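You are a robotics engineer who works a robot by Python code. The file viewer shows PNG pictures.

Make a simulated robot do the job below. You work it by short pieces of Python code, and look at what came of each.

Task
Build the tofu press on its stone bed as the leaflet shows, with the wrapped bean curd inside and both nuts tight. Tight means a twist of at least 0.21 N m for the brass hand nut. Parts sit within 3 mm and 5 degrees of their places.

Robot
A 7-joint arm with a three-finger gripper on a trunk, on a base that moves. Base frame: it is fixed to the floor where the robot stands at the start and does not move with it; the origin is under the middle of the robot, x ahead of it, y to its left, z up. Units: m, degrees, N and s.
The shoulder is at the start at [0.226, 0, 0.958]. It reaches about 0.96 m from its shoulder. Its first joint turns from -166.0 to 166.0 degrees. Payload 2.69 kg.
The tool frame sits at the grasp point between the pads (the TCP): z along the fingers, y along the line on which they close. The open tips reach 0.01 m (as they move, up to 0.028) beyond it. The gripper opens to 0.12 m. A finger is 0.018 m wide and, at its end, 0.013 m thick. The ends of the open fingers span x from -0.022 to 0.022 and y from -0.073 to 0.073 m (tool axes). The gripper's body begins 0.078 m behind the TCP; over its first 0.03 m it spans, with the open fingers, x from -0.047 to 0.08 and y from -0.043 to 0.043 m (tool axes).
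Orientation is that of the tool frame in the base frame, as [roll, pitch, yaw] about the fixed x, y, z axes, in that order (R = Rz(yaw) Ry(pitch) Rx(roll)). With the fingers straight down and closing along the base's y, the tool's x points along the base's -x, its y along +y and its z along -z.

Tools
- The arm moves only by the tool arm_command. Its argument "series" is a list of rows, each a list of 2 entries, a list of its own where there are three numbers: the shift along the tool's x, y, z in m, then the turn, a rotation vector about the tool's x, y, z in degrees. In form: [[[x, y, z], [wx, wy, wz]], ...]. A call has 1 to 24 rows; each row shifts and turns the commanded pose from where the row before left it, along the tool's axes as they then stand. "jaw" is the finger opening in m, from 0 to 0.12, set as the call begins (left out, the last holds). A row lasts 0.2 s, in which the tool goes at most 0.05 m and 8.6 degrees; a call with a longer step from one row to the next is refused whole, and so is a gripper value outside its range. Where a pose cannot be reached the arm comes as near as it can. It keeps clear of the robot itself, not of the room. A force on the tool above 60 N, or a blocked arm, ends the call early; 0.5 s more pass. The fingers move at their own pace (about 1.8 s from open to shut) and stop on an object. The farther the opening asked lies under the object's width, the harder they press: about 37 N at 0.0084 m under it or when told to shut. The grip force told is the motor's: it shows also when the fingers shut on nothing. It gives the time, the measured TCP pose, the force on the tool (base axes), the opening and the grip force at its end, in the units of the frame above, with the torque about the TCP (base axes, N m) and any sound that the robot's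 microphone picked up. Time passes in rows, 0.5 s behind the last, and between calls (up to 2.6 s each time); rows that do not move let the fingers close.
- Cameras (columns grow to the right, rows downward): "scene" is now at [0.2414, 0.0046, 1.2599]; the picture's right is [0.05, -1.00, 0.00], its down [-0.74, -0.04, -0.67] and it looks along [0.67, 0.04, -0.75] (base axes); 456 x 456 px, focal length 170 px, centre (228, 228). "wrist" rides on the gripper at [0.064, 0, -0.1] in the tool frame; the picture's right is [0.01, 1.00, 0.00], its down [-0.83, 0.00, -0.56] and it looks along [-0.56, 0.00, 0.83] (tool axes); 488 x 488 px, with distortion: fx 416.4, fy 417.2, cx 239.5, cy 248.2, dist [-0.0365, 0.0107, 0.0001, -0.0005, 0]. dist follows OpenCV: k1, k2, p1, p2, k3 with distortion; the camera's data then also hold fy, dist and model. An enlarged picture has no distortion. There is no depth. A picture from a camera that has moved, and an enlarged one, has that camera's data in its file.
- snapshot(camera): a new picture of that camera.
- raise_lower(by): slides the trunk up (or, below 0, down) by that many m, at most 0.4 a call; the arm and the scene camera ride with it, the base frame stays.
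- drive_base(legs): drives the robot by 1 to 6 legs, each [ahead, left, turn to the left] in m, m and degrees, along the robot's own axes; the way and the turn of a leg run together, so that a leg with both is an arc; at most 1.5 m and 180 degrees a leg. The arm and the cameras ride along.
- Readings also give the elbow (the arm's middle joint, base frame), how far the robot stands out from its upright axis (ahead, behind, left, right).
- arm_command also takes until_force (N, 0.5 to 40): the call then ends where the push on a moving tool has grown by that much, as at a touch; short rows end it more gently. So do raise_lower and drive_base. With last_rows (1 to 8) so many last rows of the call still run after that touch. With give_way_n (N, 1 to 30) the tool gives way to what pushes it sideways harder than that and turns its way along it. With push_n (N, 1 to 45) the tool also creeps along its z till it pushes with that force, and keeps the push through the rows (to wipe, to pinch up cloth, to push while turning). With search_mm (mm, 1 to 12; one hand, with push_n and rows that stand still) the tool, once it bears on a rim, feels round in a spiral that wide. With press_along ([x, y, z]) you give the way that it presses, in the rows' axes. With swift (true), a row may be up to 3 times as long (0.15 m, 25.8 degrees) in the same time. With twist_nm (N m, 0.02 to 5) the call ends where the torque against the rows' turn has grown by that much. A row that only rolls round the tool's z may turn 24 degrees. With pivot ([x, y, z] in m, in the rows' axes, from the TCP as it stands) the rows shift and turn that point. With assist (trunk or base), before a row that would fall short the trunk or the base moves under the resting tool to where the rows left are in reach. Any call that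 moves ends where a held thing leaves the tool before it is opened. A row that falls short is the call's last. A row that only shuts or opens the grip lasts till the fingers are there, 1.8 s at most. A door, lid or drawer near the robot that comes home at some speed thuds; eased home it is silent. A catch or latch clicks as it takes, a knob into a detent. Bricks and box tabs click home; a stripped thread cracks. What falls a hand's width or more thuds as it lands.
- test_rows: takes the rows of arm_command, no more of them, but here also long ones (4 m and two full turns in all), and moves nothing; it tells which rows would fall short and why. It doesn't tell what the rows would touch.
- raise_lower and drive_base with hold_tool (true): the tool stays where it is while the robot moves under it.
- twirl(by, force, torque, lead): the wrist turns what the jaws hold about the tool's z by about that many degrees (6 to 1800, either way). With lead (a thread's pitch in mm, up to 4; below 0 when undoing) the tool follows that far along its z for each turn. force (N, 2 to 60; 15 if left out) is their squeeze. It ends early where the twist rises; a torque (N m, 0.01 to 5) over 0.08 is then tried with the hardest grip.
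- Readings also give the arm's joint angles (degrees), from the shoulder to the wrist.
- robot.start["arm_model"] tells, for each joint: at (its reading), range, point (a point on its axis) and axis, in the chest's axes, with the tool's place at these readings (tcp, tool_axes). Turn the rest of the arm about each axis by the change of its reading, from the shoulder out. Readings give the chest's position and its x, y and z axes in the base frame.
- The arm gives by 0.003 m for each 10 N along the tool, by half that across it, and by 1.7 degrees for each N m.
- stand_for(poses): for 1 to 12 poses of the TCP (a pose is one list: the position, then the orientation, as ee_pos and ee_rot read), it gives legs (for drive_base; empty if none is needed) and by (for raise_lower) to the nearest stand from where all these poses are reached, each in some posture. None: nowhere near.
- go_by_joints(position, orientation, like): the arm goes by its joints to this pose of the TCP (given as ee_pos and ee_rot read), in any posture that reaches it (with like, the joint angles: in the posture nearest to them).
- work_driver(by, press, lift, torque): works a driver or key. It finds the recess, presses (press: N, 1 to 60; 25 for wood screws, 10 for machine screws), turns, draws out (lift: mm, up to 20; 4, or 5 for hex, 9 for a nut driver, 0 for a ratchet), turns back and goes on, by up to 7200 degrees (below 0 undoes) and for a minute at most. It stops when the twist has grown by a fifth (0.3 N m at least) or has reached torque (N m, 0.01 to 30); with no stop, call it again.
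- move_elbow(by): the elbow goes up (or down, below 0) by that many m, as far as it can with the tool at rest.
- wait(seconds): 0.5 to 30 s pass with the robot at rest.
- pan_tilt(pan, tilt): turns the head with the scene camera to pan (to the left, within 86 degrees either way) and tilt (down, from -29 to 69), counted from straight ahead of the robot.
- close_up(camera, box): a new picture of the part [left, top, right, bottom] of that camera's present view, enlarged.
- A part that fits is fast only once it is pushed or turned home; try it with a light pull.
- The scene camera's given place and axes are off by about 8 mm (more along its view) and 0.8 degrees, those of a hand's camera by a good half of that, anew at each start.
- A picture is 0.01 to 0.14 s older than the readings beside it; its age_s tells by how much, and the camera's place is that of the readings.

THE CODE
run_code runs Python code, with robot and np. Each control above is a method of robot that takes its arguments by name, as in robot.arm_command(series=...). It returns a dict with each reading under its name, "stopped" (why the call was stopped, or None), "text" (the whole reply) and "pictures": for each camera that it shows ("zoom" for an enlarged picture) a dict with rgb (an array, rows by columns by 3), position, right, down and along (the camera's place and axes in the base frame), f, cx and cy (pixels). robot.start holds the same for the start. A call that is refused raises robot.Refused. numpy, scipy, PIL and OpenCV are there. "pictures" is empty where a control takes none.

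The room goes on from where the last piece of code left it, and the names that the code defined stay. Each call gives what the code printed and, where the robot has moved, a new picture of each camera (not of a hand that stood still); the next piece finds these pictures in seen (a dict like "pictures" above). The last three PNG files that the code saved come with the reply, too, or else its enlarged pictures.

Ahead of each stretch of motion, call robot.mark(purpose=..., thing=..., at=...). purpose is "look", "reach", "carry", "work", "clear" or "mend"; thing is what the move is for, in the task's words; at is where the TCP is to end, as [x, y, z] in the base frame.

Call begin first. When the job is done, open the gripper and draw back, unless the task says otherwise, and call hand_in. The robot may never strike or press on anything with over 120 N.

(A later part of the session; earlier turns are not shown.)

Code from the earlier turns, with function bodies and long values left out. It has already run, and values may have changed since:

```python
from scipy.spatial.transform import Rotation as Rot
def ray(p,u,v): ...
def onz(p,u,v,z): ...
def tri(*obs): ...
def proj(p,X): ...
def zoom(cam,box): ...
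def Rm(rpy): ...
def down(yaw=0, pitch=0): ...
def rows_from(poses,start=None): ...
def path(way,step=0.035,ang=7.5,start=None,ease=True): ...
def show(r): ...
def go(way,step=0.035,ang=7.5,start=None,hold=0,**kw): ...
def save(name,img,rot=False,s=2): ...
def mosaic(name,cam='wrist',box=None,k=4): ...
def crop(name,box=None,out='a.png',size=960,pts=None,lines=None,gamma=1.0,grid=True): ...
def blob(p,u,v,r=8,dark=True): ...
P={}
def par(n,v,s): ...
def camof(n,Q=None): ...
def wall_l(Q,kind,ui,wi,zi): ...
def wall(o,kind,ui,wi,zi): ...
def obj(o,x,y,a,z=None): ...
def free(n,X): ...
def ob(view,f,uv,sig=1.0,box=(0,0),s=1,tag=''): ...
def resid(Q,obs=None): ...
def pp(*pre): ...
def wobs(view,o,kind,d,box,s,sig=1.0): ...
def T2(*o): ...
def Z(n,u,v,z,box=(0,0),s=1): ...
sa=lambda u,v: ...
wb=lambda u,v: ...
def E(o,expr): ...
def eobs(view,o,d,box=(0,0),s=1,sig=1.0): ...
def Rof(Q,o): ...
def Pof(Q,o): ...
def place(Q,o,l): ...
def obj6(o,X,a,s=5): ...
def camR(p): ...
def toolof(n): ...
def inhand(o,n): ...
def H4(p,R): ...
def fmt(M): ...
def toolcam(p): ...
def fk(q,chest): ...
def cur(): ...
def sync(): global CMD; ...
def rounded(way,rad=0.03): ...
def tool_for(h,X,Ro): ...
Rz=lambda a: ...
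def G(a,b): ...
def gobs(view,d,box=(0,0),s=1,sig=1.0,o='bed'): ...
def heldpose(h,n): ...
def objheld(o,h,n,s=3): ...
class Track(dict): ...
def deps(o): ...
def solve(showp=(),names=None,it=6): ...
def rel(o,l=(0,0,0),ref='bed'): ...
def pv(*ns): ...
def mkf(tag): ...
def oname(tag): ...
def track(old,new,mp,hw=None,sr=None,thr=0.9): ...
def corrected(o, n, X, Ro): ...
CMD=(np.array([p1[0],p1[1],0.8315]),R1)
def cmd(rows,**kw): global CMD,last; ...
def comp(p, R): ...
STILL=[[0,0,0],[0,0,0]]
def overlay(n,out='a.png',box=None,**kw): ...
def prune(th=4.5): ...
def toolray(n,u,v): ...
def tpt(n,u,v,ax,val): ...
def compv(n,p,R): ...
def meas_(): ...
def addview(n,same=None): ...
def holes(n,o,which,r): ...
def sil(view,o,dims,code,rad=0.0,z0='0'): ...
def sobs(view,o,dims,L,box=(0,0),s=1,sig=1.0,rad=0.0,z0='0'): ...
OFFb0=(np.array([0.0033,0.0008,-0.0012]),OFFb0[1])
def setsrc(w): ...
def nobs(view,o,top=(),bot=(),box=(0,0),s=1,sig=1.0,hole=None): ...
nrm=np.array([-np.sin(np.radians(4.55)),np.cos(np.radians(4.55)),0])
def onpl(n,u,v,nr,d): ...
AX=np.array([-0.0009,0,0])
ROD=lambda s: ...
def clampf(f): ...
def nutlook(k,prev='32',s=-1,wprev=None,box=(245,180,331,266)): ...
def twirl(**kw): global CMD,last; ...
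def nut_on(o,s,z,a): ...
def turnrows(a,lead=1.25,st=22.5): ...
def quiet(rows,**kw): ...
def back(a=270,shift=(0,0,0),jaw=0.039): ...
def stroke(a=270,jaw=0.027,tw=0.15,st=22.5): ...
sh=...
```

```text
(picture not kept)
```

```python
robot.mark(purpose='mend',thing='first brass hand nut',at=(meas_()[0]+[0,0,0.0028]).tolist())
def fwd(a=270,shift=(0,0,0),jaw=0.039):
    p,R=CMD;ang=np.cumsum([x[1][2] for x in turnrows(a)])
    return quiet([STILL]+rows_from([(p+np.array(shift)*min(1,x/a),R*Rz(x)) for x in ang]),jaw=jaw)
r=quiet(turnrows(-270),twist_nm=0.2)
for i in range(2):
    if r['stopped']: break
    r=fwd();r=stroke(-270,tw=0.2)
if not r['stopped']:
    robot.mark(purpose='clear',thing='first brass hand nut',at=meas_()[0].tolist())
    r=quiet([STILL],jaw=0.044)
CMD_R=(CMD[0].copy(),CMD[1])
mosaic('w36');addview('w36');mosaic('s36','scene',[235,180,331,266],6);addview('s36')
crop('w36',gamma=.7,size=1344);crop('s36',out='b.png',gamma=.8,size=1440)
```

```text
t 204.7 [0.6507, -0.221, 0.9076] [179.8, -0.1, 162.4] F [0.5, 0.4, 0.0] T [-0.02, 0.02, -0.03] gap 0.0294 10.7 q7 -138.1 None []
t 208.4 [0.6512, -0.221, 0.9072] [-179.8, 0.1, -107.7] F [0.2, 0.3, 0.3] T [-0.04, 0.03, 0.01] gap 0.0393 0.1 q7 129.4 None []
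t 211.9 [0.6508, -0.221, 0.9081] [179.9, 0.1, 162.5] F [0.0, -0.1, -1.0] T [0.03, 0.03, -0.01] gap 0.0297 10.9 q7 -138.7 None []
t 215.3 [0.6502, -0.2212, 0.9107] [-179.7, 0.1, -107.7] F [0.1, -0.3, -0.1] T [0.03, -0.03, 0.03] gap 0.0393 0.0 q7 128.9 None []
t 218.9 [0.6506, -0.2198, 0.9103] [-179.9, -0.1, 162.4] F [-4.4, 0.8, 0.2] T [0.03, 0.07, -0.03] gap 0.0295 11.2 q7 -137.7 None []
t 219.7 [0.6507, -0.2198, 0.9103] [180.0, -0.1, 162.5] F [-1.1, 0.2, 0.6] T [0.02, 0.02, 0.0] gap 0.0445 0.0 q7 -137.8 None []
a.png box [0, 0, 2016, 2016] scale 0.6667
b.png box [0, 0, 576, 516] scale 2.5
at 220 s; pictures: scene, wrist, a.png, b.png
```

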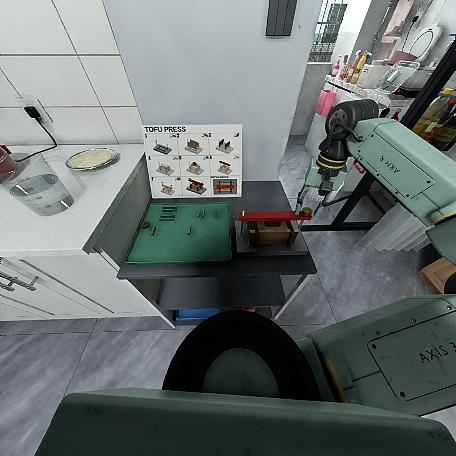

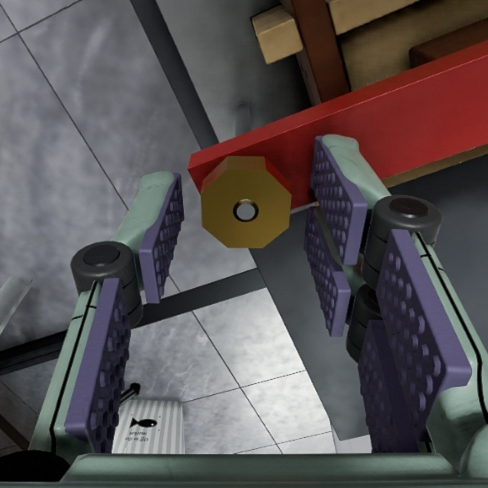

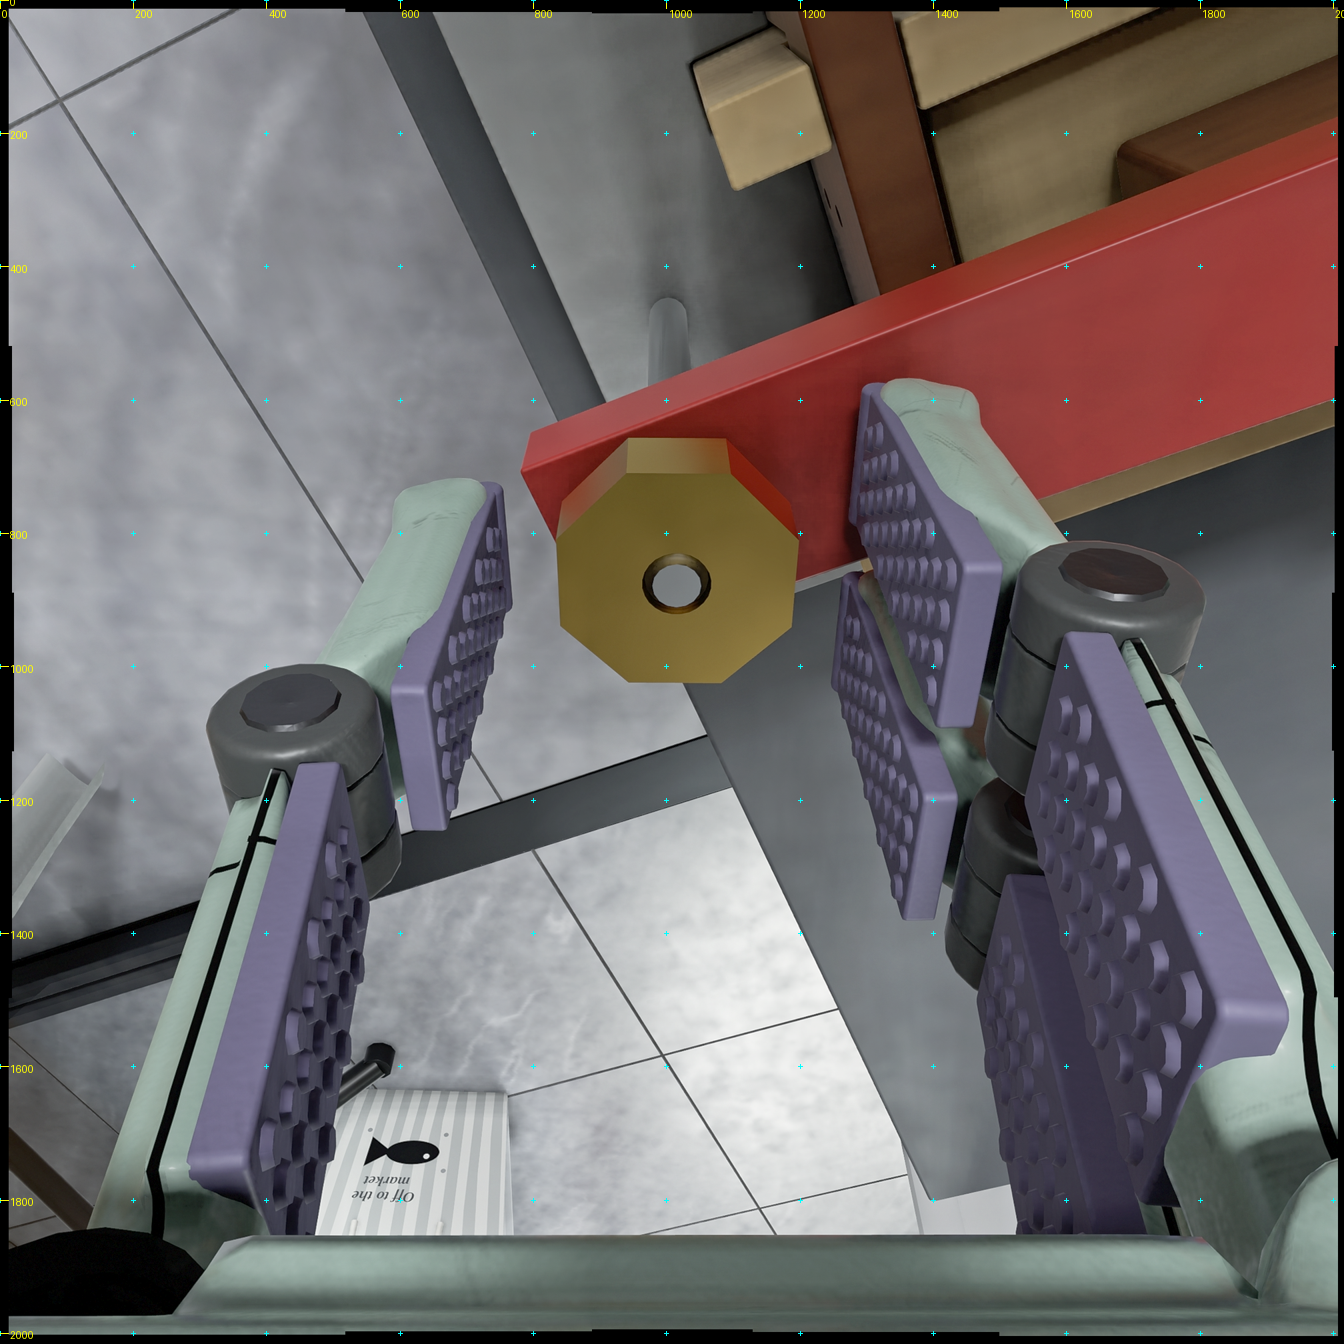

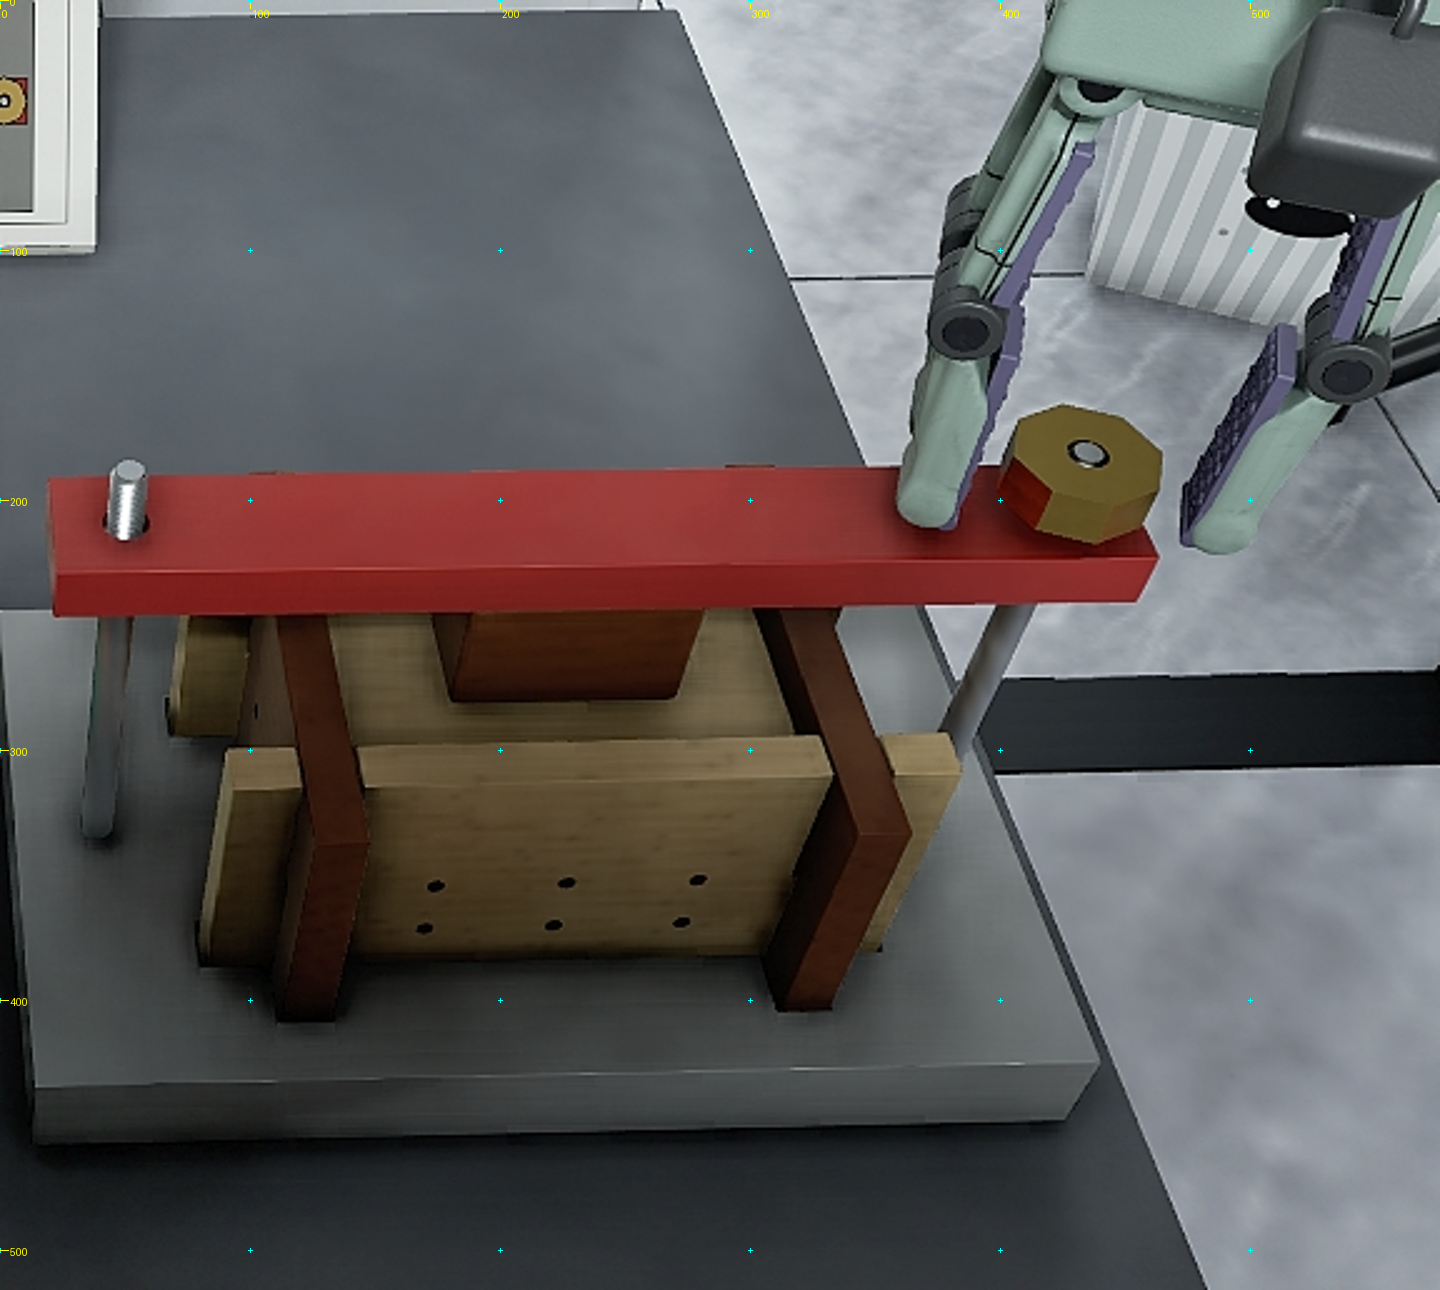

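```python
obj6('bar36',Pof(P,'barf'),P['barf_a'],1);par('bar36_ru',0,0.3)
wobs('w36','Bg','l',{(-3,1,2):(708,110),(-3,-1,2):(735,192),(-2,-1,2):(833,149),(-1,-1,2):(922,111)},(0,0),2/3,1.5)
eobs('w36','bed',[('-rS,0,0',(668,315)),('(-bL/2,0,0),(-bL/2,.05,0)',(434,15)),('(-bL/2,0,0),(-bL/2,.05,0)',(606,399)),('(0,-bW/2,0),(.05,-bW/2,0)',(798,591)),('-rS,0,rH',(676.5,585))],s=2/3,sig=1.5)
eobs('w36','Af',[('(0,-T/2,H),(.05,-T/2,H)',(1060,522)),('(0,-T/2,H),(.05,-T/2,H)',(1330,427))],s=2/3,sig=1.5)
eobs('w36','bar36',[('-xL/2,xW/2,xH',(520,472)),('-xL/2,xW/2,0',(529,431)),('(0,xW/2,xH),(.05,xW/2,xH)',(1335,158)),('(0,-xW/2,xH),(.05,-xW/2,xH)',(1330,401)),('(0,-xW/2,xH),(.05,-xW/2,xH)',(800,579))],s=2/3,sig=1.5)
eobs('s36','bar36',{'xL/2,-xW/2,xH':(48,479),'xL/2,xW/2,xH':(58,573),'xL/2,xW/2,0':(55,618),'-xL/2,xW/2,xH':(1160,556),'-xL/2,xW/2,0':(1137,602)},s=2.5,sig=.6)
eobs('s36','bed',{'rS,0,rH':(129,469),'-rS,0,rH':(1088,452)},s=2.5,sig=.6)
track('s33','s36',{'bed':'bed','Af':'Af','Bg':'Bg','Df':'Df'});solve()
nut_on('nut36',-1,-0.0113,27.3)
nobs('w36','nut36',[(626,474),(731,474),(799,540),(792,627),(721,683),(629,682),(559,625),(556,540)],[(628,438),(727,438)],(0,0),2/3,1.2,(676.5,583.5))
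nobs('s36','nut36',[(1063,404),(1122,418),(1163,454),(1160,491),(1113,506),(1051,492)],[],(0,0),2.5,.6,(1088,453))
solve(['nut36_']);inhand('nut36','w36');rel('nut36',(-P['rS'],0,P['rH']));rel('bar36')
cc=T2(('w28',1322*1.5,152*1.5),('s28',130.5,365));dc=cc[0]@nrm;print('room',dc-Pof(P,'nutF')@nrm)
RF=Rz(P['nutF_a'])*Rot.from_euler('x',3.3,degrees=True)*down(0);print('tool z',RF.apply([0,0,1]))
tgF=np.array([P['nutF_x'],P['nutF_y'],0.7578])-RF.apply(AX+[0,0,0.0335])
robot.mark(purpose='reach',thing='second brass hand nut',at=tgF.tolist())
p0,R0=CMD;tc=tgF+[0.002,-0.008,0.004]
way=rounded([([p0[0],p0[1],0.96],R0,0.02),([tc[0],tc[1]-0.01,0.955],RF,0.045),(tc+[0,0,0.05],RF,0.02)],[0.022,0.04])
tr=robot.test_rows(series=rows_from(path(way)))['text'];print(tr);assert 'every row' in tr
r=go(way,hold=1,jaw=0.040)
mosaic('w37');addview('w37');crop('w37',gamma=.8,size=1344)
```

```text
tracked s33 s36 15 of 16
rms 0.63 bad [('w32', 'barf:-xL/2,xW/2,0', [-3.5, 1.9]), ('w35', 'bar35:-xL/2,xW/2,xH', [-3.8, -1.0])]
rms 0.63 bad [('w32', 'barf:-xL/2,xW/2,0', [-3.5, 1.9]), ('w35', 'bar35:-xL/2,xW/2,xH', [-3.8, -1.0])]
nut36_x=0.6512(0.0002)  nut36_y=-0.2216(0.0002)  nut36_a=27.2282(0.1444)  nut36_z=0.8768(0.0004)
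nut36 in hand [-0.0013 -0.      0.0338] axes [[-0.7106, 0.7036, 0.0], [0.7036, 0.7106, 0.0011], [0.0008, 0.0008, -1.0]]
nut36 rel mm [ -0.08  -0.06 -11.64] deg [  0.     0.   -67.53]
bar36 rel mm [-0.46 -0.27 89.04] deg [ 0.25  0.14 -0.52]
room 0.04327440246540032
tool z [-0.0029747   0.05748711 -0.99834182]
every row is in reach
t 224.3 pos [0.6693, 0.3499, 0.8422] rot [177.3, 0.6, -176.8] F [0.2, -0.4, 0.6] T [-0.04, 0.0, 0.01] gap 0.0405 grip 0.1 stop None
   q [7.4, 106.8, -90.1, 87.3, -73.2, 87.9, -103.2] elbow [0.5719, -0.0092, 1.0618] chest [0.1266, 0.0004, 0.959]
   + joints allow a turn about the tool's z of [280.0, -70.0]
   cmd ([0.674, 0.3507, 0.8452], [176.7, -0.0, -177.04])
a.png box [0, 0, 2016, 2016] scale 0.6667
at 224 s; pictures: scene, wrist, a.png
```

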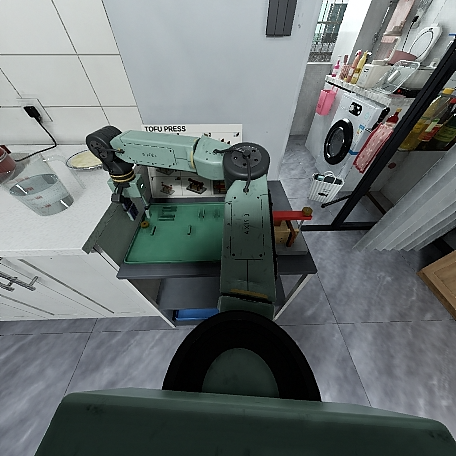

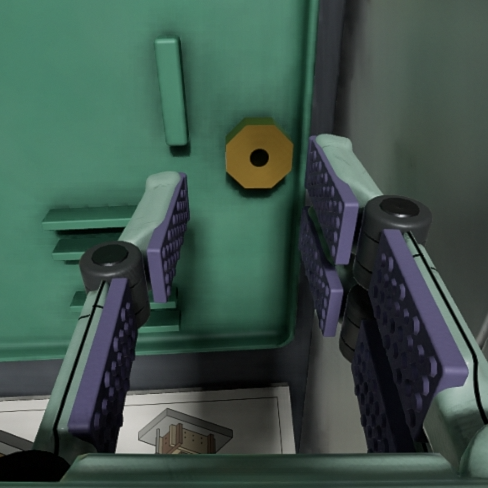

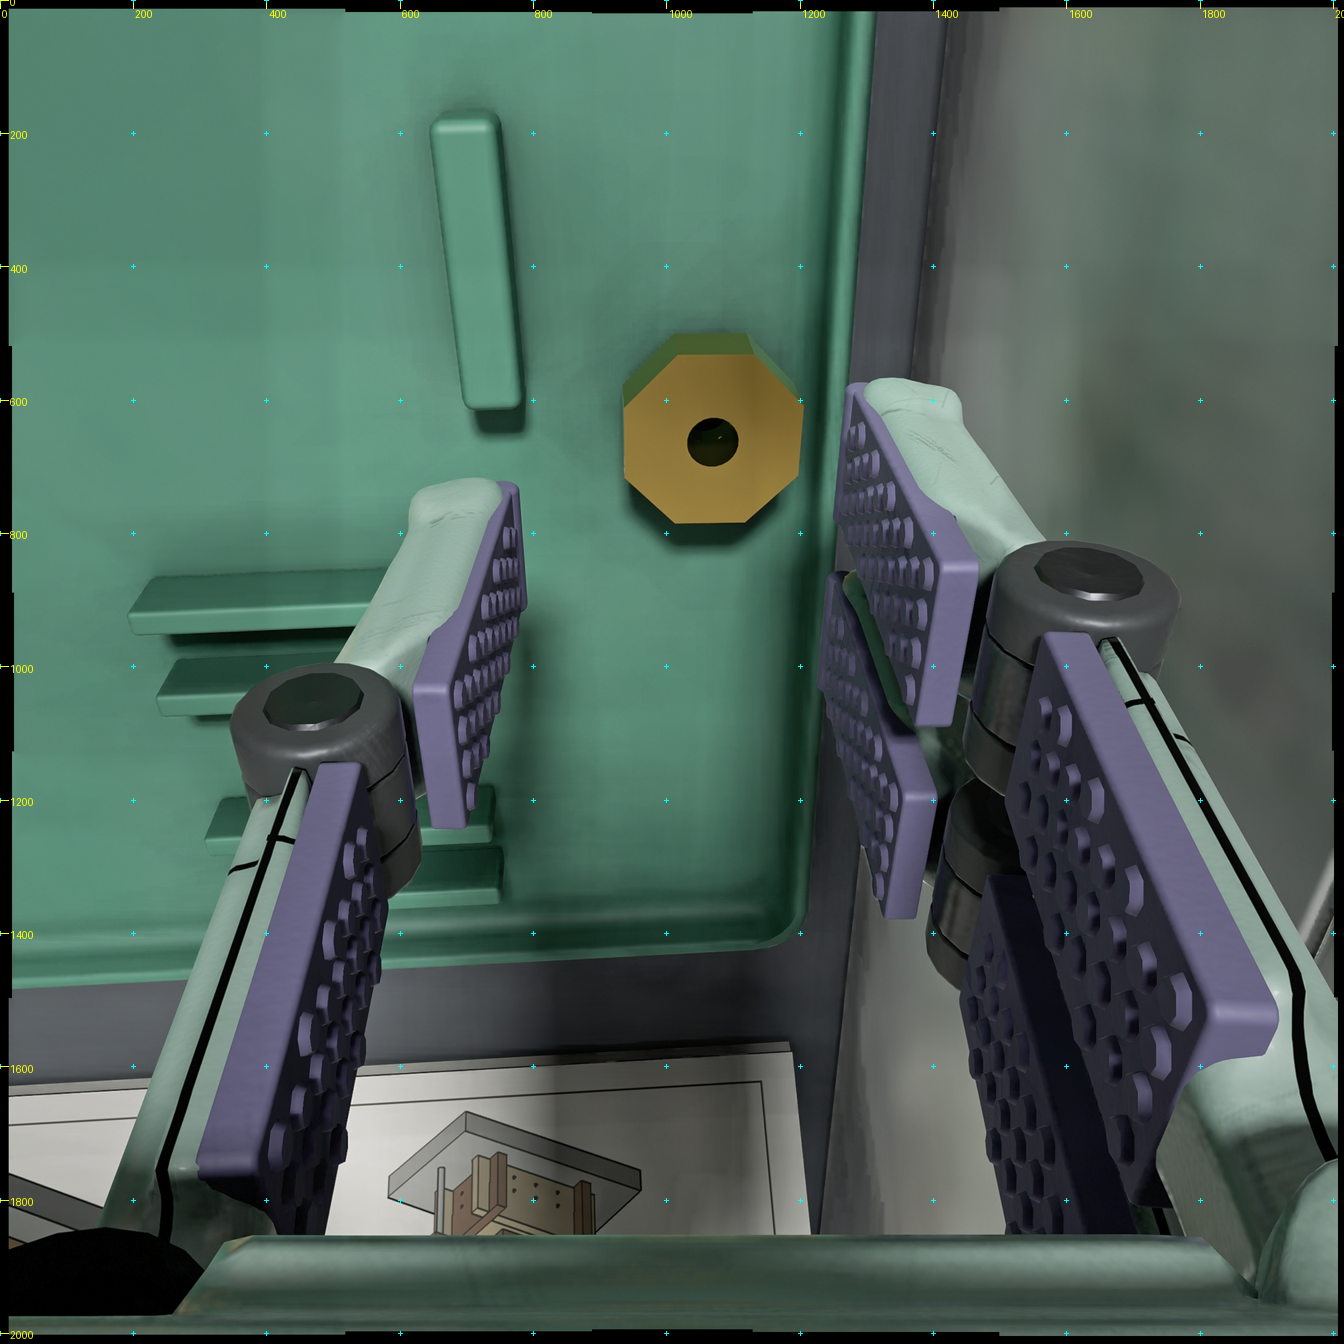

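```python
nobs('w37','nutF',[(678,355),(754,355),(804,406),(799,474),(745,522),(675,524),(624,477),(623,408)],[(674,334),(746,333)],(0,0),2/3,1.2,(713,442))
solve(['nutF_']);pv('w37');inhand('nutF','w37')
print('counter edge from nut',Z('w37',1318,905,0.872,s=2/3)@nrm-Pof(P,'nutF')@nrm)
RF=Rz(P['nutF_a'])*Rot.from_euler('x',3.5,degrees=True)*down(0)
tgF=np.array([P['nutF_x'],P['nutF_y']-0.0007,P['nutF_z']+0.0036])-RF.apply(AX+[0,0,0.0335])
cs=np.array([tgF+RF.apply([x,0.043,z]) for x in (-0.03,0.03) for z in (-0.074,-0.11)]);print('body clearance',dc-cs@nrm)
assert (dc-cs@nrm).min()>0.005
r=go([compv('w37',tgF+[0,-0.001,0.018],RF)+(0.005,),compv('w37',tgF,RF)+(0.004,)],until_force=4,hold=1)
mosaic('w38',box=[120,100,370,340]);addview('w38');crop('w38',gamma=.8,size=1064)
a=zoom('scene',[100,170,180,250]);save('b.png',a['rgb'])
```

```text
rms 0.63 bad [('w32', 'barf:-xL/2,xW/2,0', [-3.5, 1.9]), ('w35', 'bar35:-xL/2,xW/2,xH', [-3.8, -1.0])]
nutF_x=0.6729(0.0004)  nutF_y=0.3607(0.0003)  nutF_a=2.9838(0.1322)  nutF_z=0.7544(0.0004)
w37 [0.07, -0.41, -0.36] [0.04, -0.0, 0.02] ([0.6685, 0.3499, 0.8421], [177.27, 0.55, -176.82])
nutF in hand [-0.0041  0.0064  0.0881] axes [[-0.9999, -0.0038, 0.0094], [-0.0034, 0.9989, 0.0477], [-0.0096, 0.0476, -0.9988]]
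counter edge from nut 0.045693960797854594
body clearance [0.00839827 0.01059519 0.0067583  0.00895523]
t 227.5 pos [0.6739, 0.3572, 0.7965] rot [176.4, 0.0, -177.3] F [-0.6, -0.1, 0.3] T [0.01, 0.02, -0.02] gap 0.0405 grip 0.0 stop stopped in row 13: the force on the tool changed by as much as was asked; the commanded pose now lies on the row's line, as far along as the tool got
   q [6.8, 103.0, -92.9, 87.5, -76.1, 84.1, -102.7] elbow [0.5786, -0.008, 1.0371] chest [0.1267, 0.0004, 0.959]
   + joints allow a turn about the tool's z of [280.0, -70.0]
   + stopped in row 13 the force on the tool changed by as much as was asked; the commanded pose now lies on the row's line, as far along as the tool got
   cmd ([0.6776, 0.3585, 0.7998], [175.93, -0.55, -177.23])
a.png box [0, 0, 1064, 1024] scale 1.0
at 227 s; pictures: scene, wrist, a.png, b.png
```

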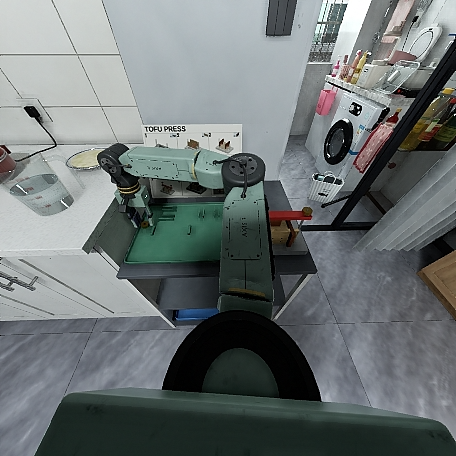

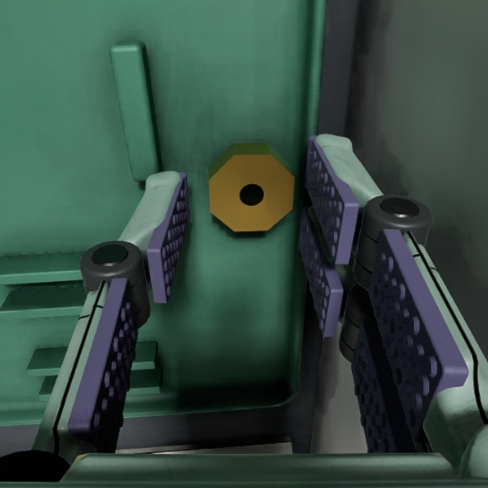

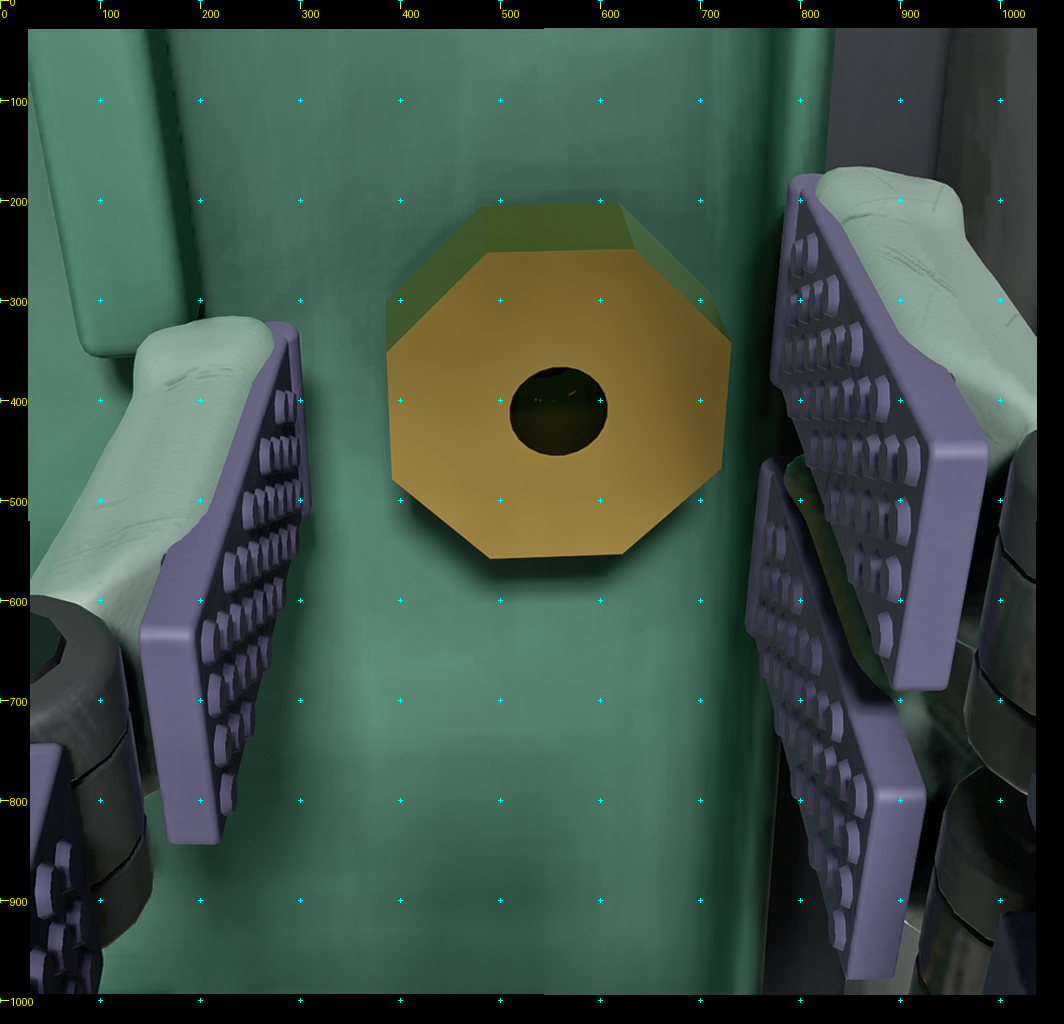

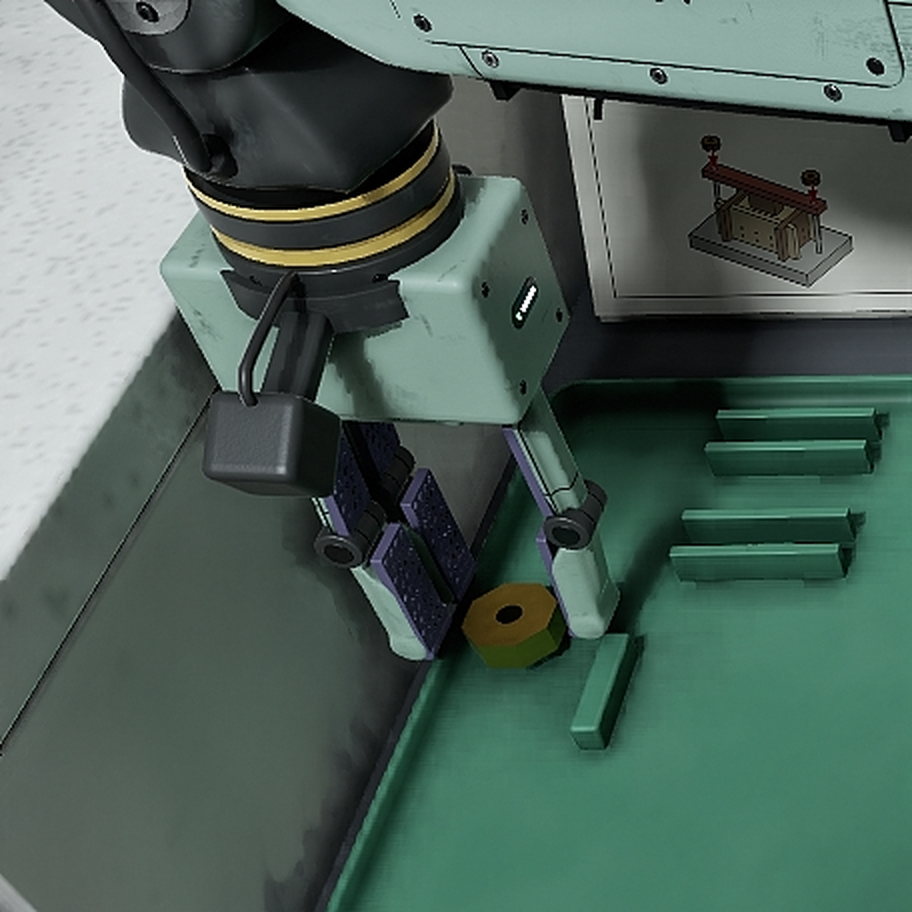

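```python
nobs('w38','nutF',[(487,253),(635,248),(732,343),(721,468),(622,554),(490,559),(391,479),(386,353)],[(481,206),(619,202)],(0,0),1,1.0,(558.5,410))
solve();pv('w38');inhand('nutF','w38')
print('rail far corners',T2(('w37',521*1.5,405*1.5),('w1',750/.4762,196/.4762)),T2(('w37',465*1.5,408*1.5),('w1',725/.4762,197/.4762)))
print('rail near',T2(('w37',498*1.5,123*1.5),('s22',603/2,529/2)))
p,R=toolof('w38')
for nm,pt_ in (('single in',(0.008,-0.020,0.032)),('single out',(0.008,-0.033,0.032)),('double in near',(0.021,0.020,0.032)),('double in far',(-0.023,0.020,0.032))): print(nm,(p+R.apply(pt_)).round(4))
for z in (0.754,0.757,0.76,0.763): print(z,'outer rim',Z('w38',830,100,z)@nrm-Pof(P,'nutF')@nrm,Z('w1',888,0,z,(1600,280),3)@nrm-Pof(P,'nutF')@nrm,Z('s22',0,735,z,(190,170),5)@nrm-Pof(P,'nutF')@nrm)
```

```text
rms 0.63 bad [('w32', 'barf:-xL/2,xW/2,0', [-3.5, 1.9]), ('w35', 'bar35:-xL/2,xW/2,xH', [-3.8, -1.0])]
w38 [-0.15, 0.15, -0.17] [-0.02, -0.0, -0.01] ([0.6731, 0.3566, 0.7972], [176.37, 0.02, -177.26])
nutF in hand [0.     0.0015 0.043 ] axes [[-1.0, 0.0041, 0.0006], [0.0041, 0.998, 0.0633], [-0.0004, 0.0633, -0.998]]
rail far corners (array([0.6703, 0.3286, 0.7589]), [0.0001, 0.0001]) (array([0.671 , 0.3191, 0.7584]), [0.0002, 0.0002])
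rail near (array([0.6279, 0.3252, 0.7594]), [0.0007, 0.0007])
single in [0.666  0.3383 0.764 ]
single out [0.6666 0.3253 0.7632]
double in near [0.6511 0.3775 0.7665]
double in far [0.6951 0.3796 0.7665]
0.754 outer rim 0.024809890319117622 0.025499751355060718 0.02716926346357129
0.757 outer rim 0.02407587476277223 0.024044143146678354 0.02514278777959783
0.76 outer rim 0.02325010726188359 0.022588534938296045 0.023116312095624425
0.763 outer rim 0.022524024609561544 0.02103324188134703 0.02108983641165091
at 227 s; pictures: none, as the robot has not moved
```

```python
p,R=toolof('w38')
t2=np.array([P['nutF_x'],P['nutF_y']+0.0004,0.7605])-RF.apply(AX+[0,0,0.032]);print(t2-p)
cs=np.array([t2+RF.apply([x,0.043,z]) for x in (-0.03,0.03) for z in (-0.074,-0.11)]);print('body clearance',dc-cs@nrm)
r=go([compv('w38',[t2[0],t2[1],p[2]],RF)+(0.001,),compv('w38',t2,RF)+(0.0015,)],until_force=4,hold=1,jaw=0.034)
mosaic('w39',box=[120,100,370,340]);addview('w39');crop('w39',gamma=.8,size=1064)
track('w38','w39',{'nutF':'nutF'});solve();pv('w39');inhand('nutF','w39')
```

```text
[-0.00100382  0.00259058 -0.00474924]
body clearance [0.00717417 0.0093711  0.0055342  0.00773113]
t 229.4 pos [0.6725, 0.3587, 0.7922] rot [176.3, 0.1, -176.7] F [-0.2, 0.4, 1.5] T [0.0, 0.02, 0.0] gap 0.0342 grip 0.3 stop None
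   q [6.5, 102.7, -93.1, 87.5, -76.4, 83.8, -102.9] elbow [0.577, -0.0059, 1.035] chest [0.1266, 0.0004, 0.9591]
   + joints allow a turn about the tool's z of [280.0, -70.0]
   cmd ([0.6766, 0.361, 0.7951], [176.06, -0.57, -176.98])
a.png box [0, 0, 1064, 1024] scale 1.0
tracked w38 w39 9 of 11
rms 0.63 bad [('w32', 'barf:-xL/2,xW/2,0', [-3.5, 1.9]), ('w35', 'bar35:-xL/2,xW/2,xH', [-3.8, -1.0]), ('w39', 'nutF:0,0,nH', [-1.7, 4.5])]
w39 [-0.02, 0.25, -0.16] [-0.01, 0.0, 0.02] ([0.6718, 0.3589, 0.7933], [176.25, 0.09, -176.8])
nutF in hand [-0.0011 -0.0008  0.039 ] axes [[-1.0, -0.0037, 0.0013], [-0.0036, 0.9979, 0.0654], [-0.0015, 0.0654, -0.9979]]
at 229 s; pictures: scene, wrist, a.png
```

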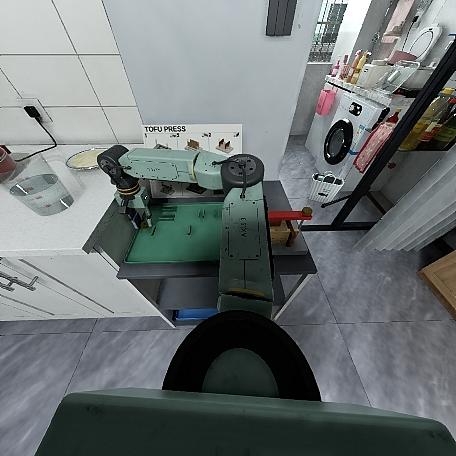

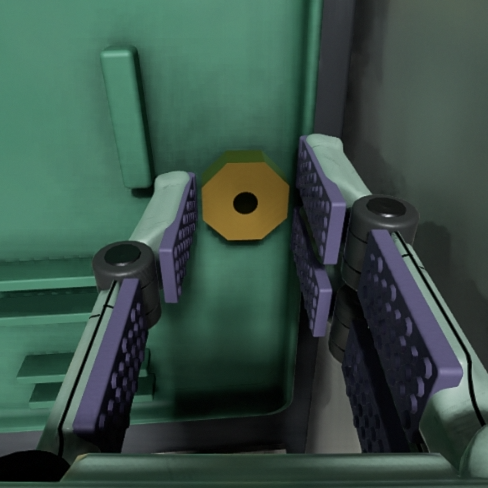

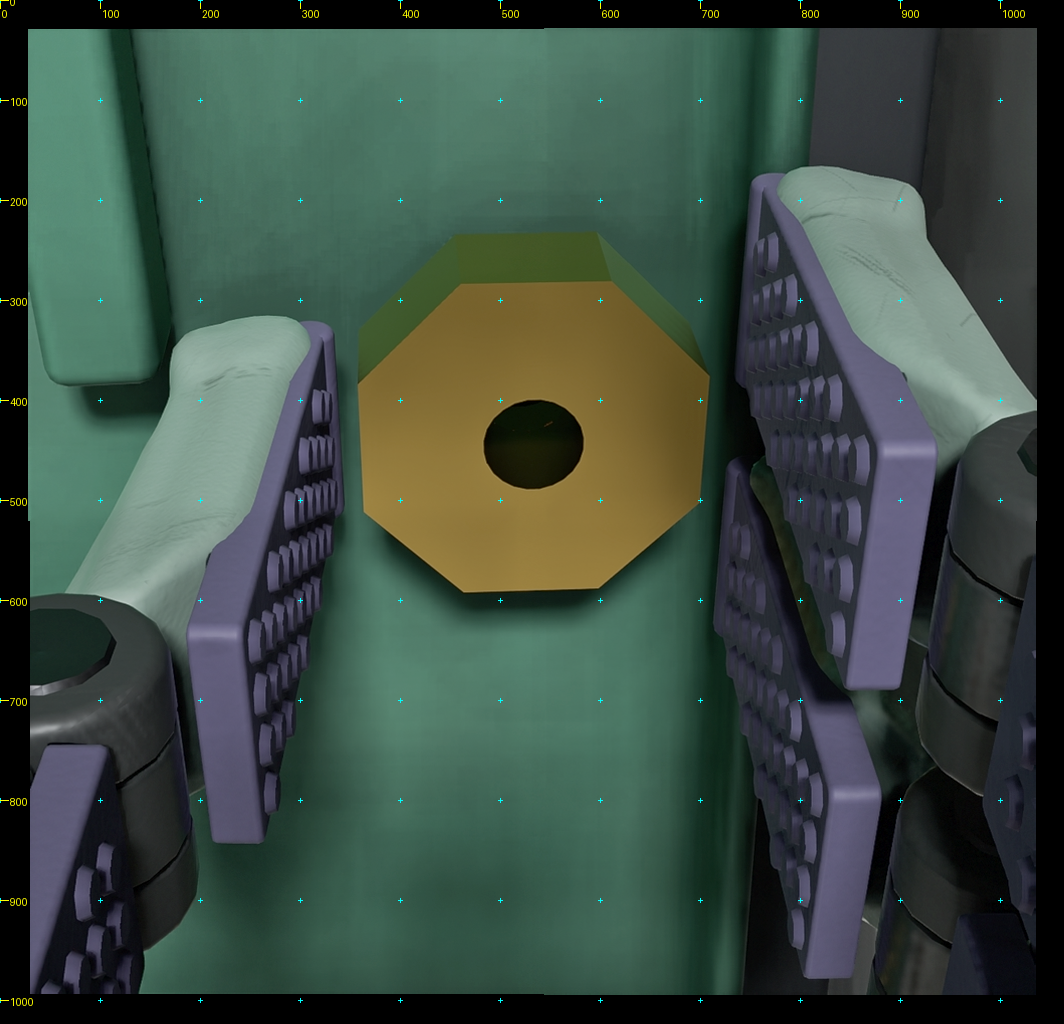

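```python
r=cmd([STILL]*2,jaw=0.024)
assert 0.029<r['finger_gap']<0.0312
robot.mark(purpose='carry',thing='second brass hand nut',at=(ROD(1)+[0,0,0.033]).tolist())
p0,R0=CMD
r=go([(p0+[0,-0.001,0.012],R0,0.006),(p0+[0,-0.005,0.025],R0,0.01)])
mosaic('w40',box=[120,100,370,340]);addview('w40');crop('w40',gamma=.8,size=1064)
mosaic('s40','scene',[100,170,176,246],6);addview('s40');crop('s40',[180,230,340,370],out='b.png',gamma=.7,size=960)
```

```text
t 230.6 pos [0.6729, 0.3592, 0.7921] rot [176.4, 0.1, -176.7] F [-0.5, 0.0, 2.0] T [0.08, 0.04, 0.02] gap 0.0296 grip 21.6 stop None
   q [6.2, 102.7, -93.2, 87.2, -76.3, 84.0, -103.1] elbow [0.5787, -0.002, 1.0377] chest [0.1265, 0.0003, 0.959]
   + mean force [-0.37, 0.62, 2.44]
   + joints allow a turn about the tool's z of [280.0, -70.0]
   cmd ([0.6766, 0.361, 0.7951], [176.06, -0.57, -176.98])
t 232.0 pos [0.6735, 0.3543, 0.8167] rot [176.6, 0.0, -176.8] F [0.1, -0.3, -0.6] T [0.01, 0.01, 0.01] gap 0.0296 grip 21.1 stop None
   q [7.0, 104.5, -91.5, 87.1, -74.7, 85.9, -103.5] elbow [0.5761, -0.0064, 1.0487] chest [0.1267, 0.0004, 0.959]
   + joints allow a turn about the tool's z of [280.0, -70.0]
   cmd ([0.6766, 0.356, 0.8201], [176.06, -0.57, -176.98])
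a.png box [0, 0, 1064, 1024] scale 1.0
b.png box [180, 230, 340, 370] scale 6.0
at 232 s; pictures: scene, wrist, a.png, b.png
```

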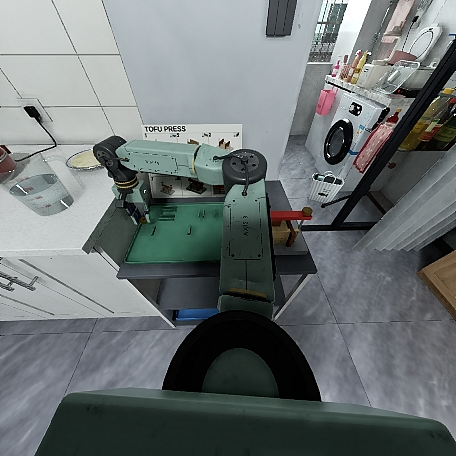

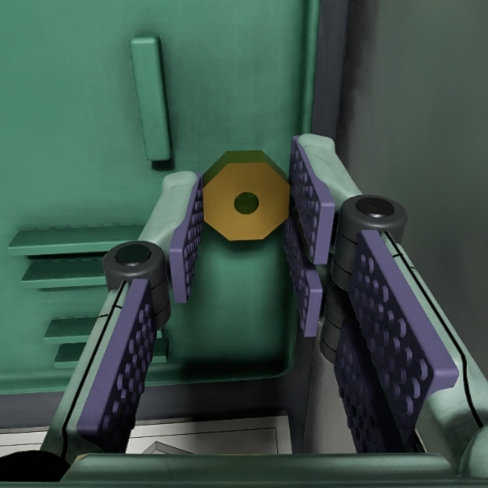

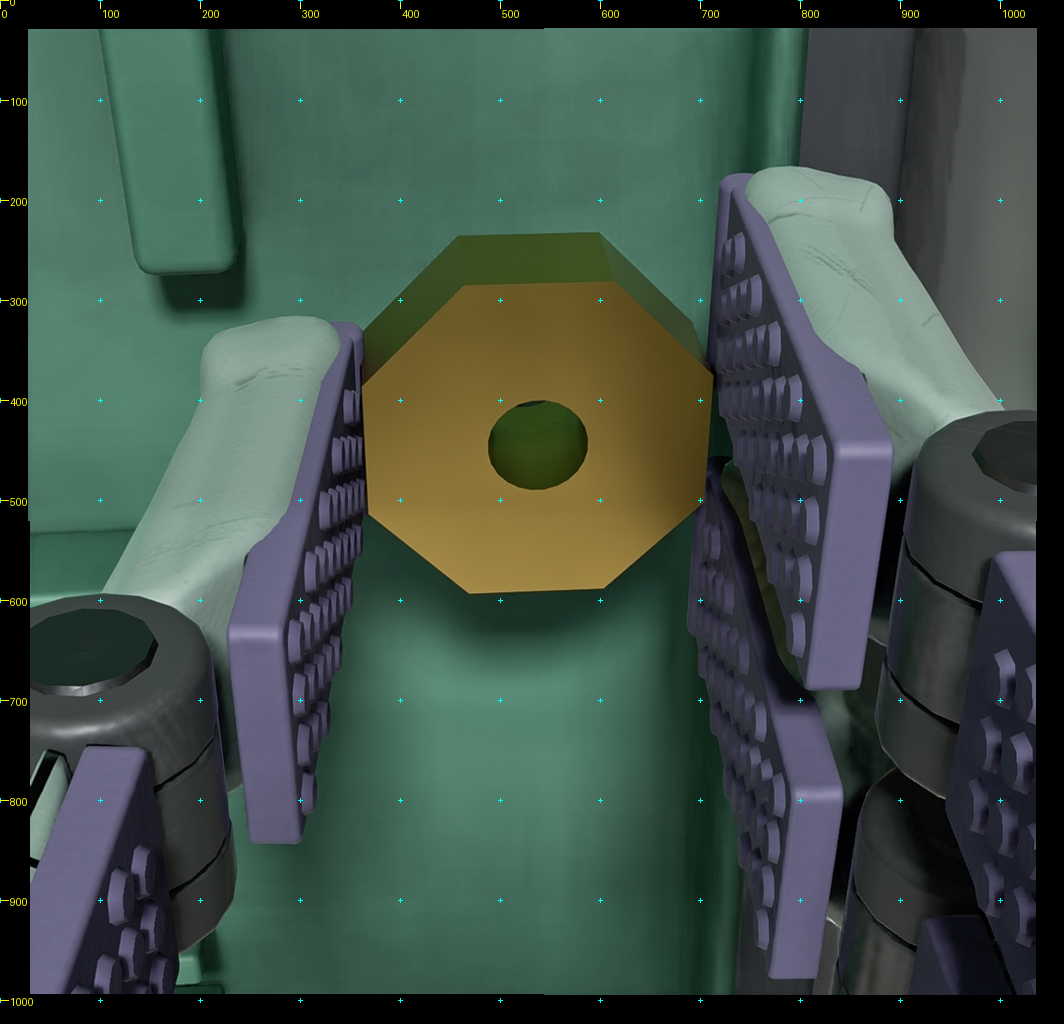

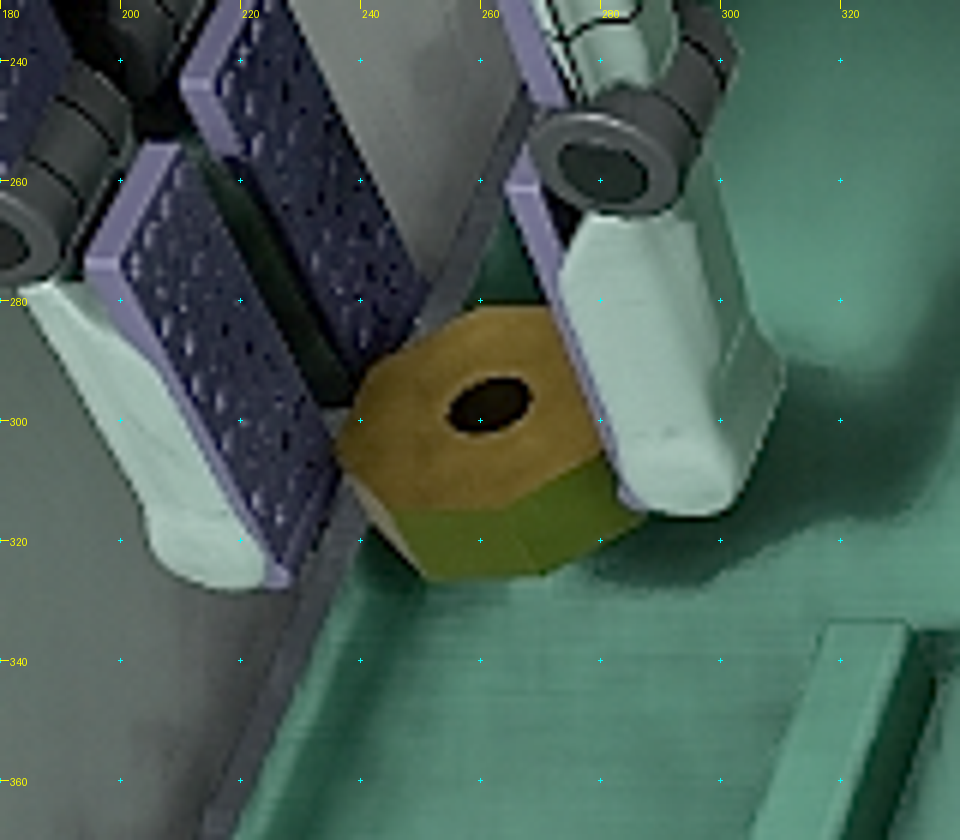

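```python
prune(4.2);hN=inhand('nutF','w39');objheld('nut40',hN,'w40',1)
NT=[(464,285),(615,281),(714,375),(705,501),(603,588),(469,594),(367,514),(361,386)];NB=[(458,236),(598,232)]
nobs('w40','nut40',NT,NB,(0,0),1,1.0,(537.5,444.5))
nobs('s40','nut40',[(480,307),(369,374),(331,453),(390,510),(503,508)],[(427,580),(542,576)],(180,230),6,.5,(489,406))
solve();hN=inhand('nut40','w40')
pt,Rt=tool_for(hN,ROD(1)+[0,0,0.014],Rz(P['nut40_a']))
pt=pt+[0.003,0.0,0.0003];Rt=OFFb0[1]*Rt;p0,R0=CMD
way=rounded([([p0[0],p0[1]-0.025,0.875],R0,0.022),([0.645,0.09,0.965],Rt,0.035),([pt[0],pt[1],0.965],Rt,0.03),(pt,Rt,0.012)],[0.03,0.05,0.012])
tr=robot.test_rows(series=rows_from(path(way)))['text'];print(tr);assert 'every row' in tr
r=go(way,hold=1)
BL=(210,178,296,264)
mosaic('w41');addview('w41');mosaic('s41','scene',list(BL),6);addview('s41')
crop('w41',gamma=.7,size=1344);crop('s41',out='b.png',gamma=.8,size=1290)
```

```text
pruned 1
nutF in hand [-0.0011 -0.0008  0.039 ] axes [[-1.0, -0.0037, 0.0013], [-0.0036, 0.9979, 0.0654], [-0.0015, 0.0654, -0.9979]]
rms 0.63 bad [('w32', 'barf:-xL/2,xW/2,0', [-3.5, 1.9]), ('w35', 'bar35:-xL/2,xW/2,xH', [-3.8, -1.0])]
nut40 in hand [-0.0012 -0.0005  0.0389] axes [[-1.0, 0.0022, -0.0011], [0.0021, 0.9973, 0.0737], [0.0012, 0.0736, -0.9973]]
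every row is in reach
t 235.8 pos [0.6325, -0.0216, 0.939] rot [176.0, -0.4, -176.2] F [0.5, -0.4, -0.7] T [-0.03, -0.02, -0.03] gap 0.0296 grip 21.8 stop None
   q [65.2, 107.4, -67.8, 111.5, -62.2, 100.2, -130.5] elbow [0.3987, -0.2958, 1.0758] chest [0.1268, 0.0004, 0.9586]
   + joints allow a turn about the tool's z of [70.0, -40.0]
   cmd ([0.6362, -0.0206, 0.9416], [175.6, -0.63, -176.34])
a.png box [0, 0, 2016, 2016] scale 0.6667
b.png box [0, 0, 516, 516] scale 2.5
at 236 s; pictures: scene, wrist, a.png, b.png
```

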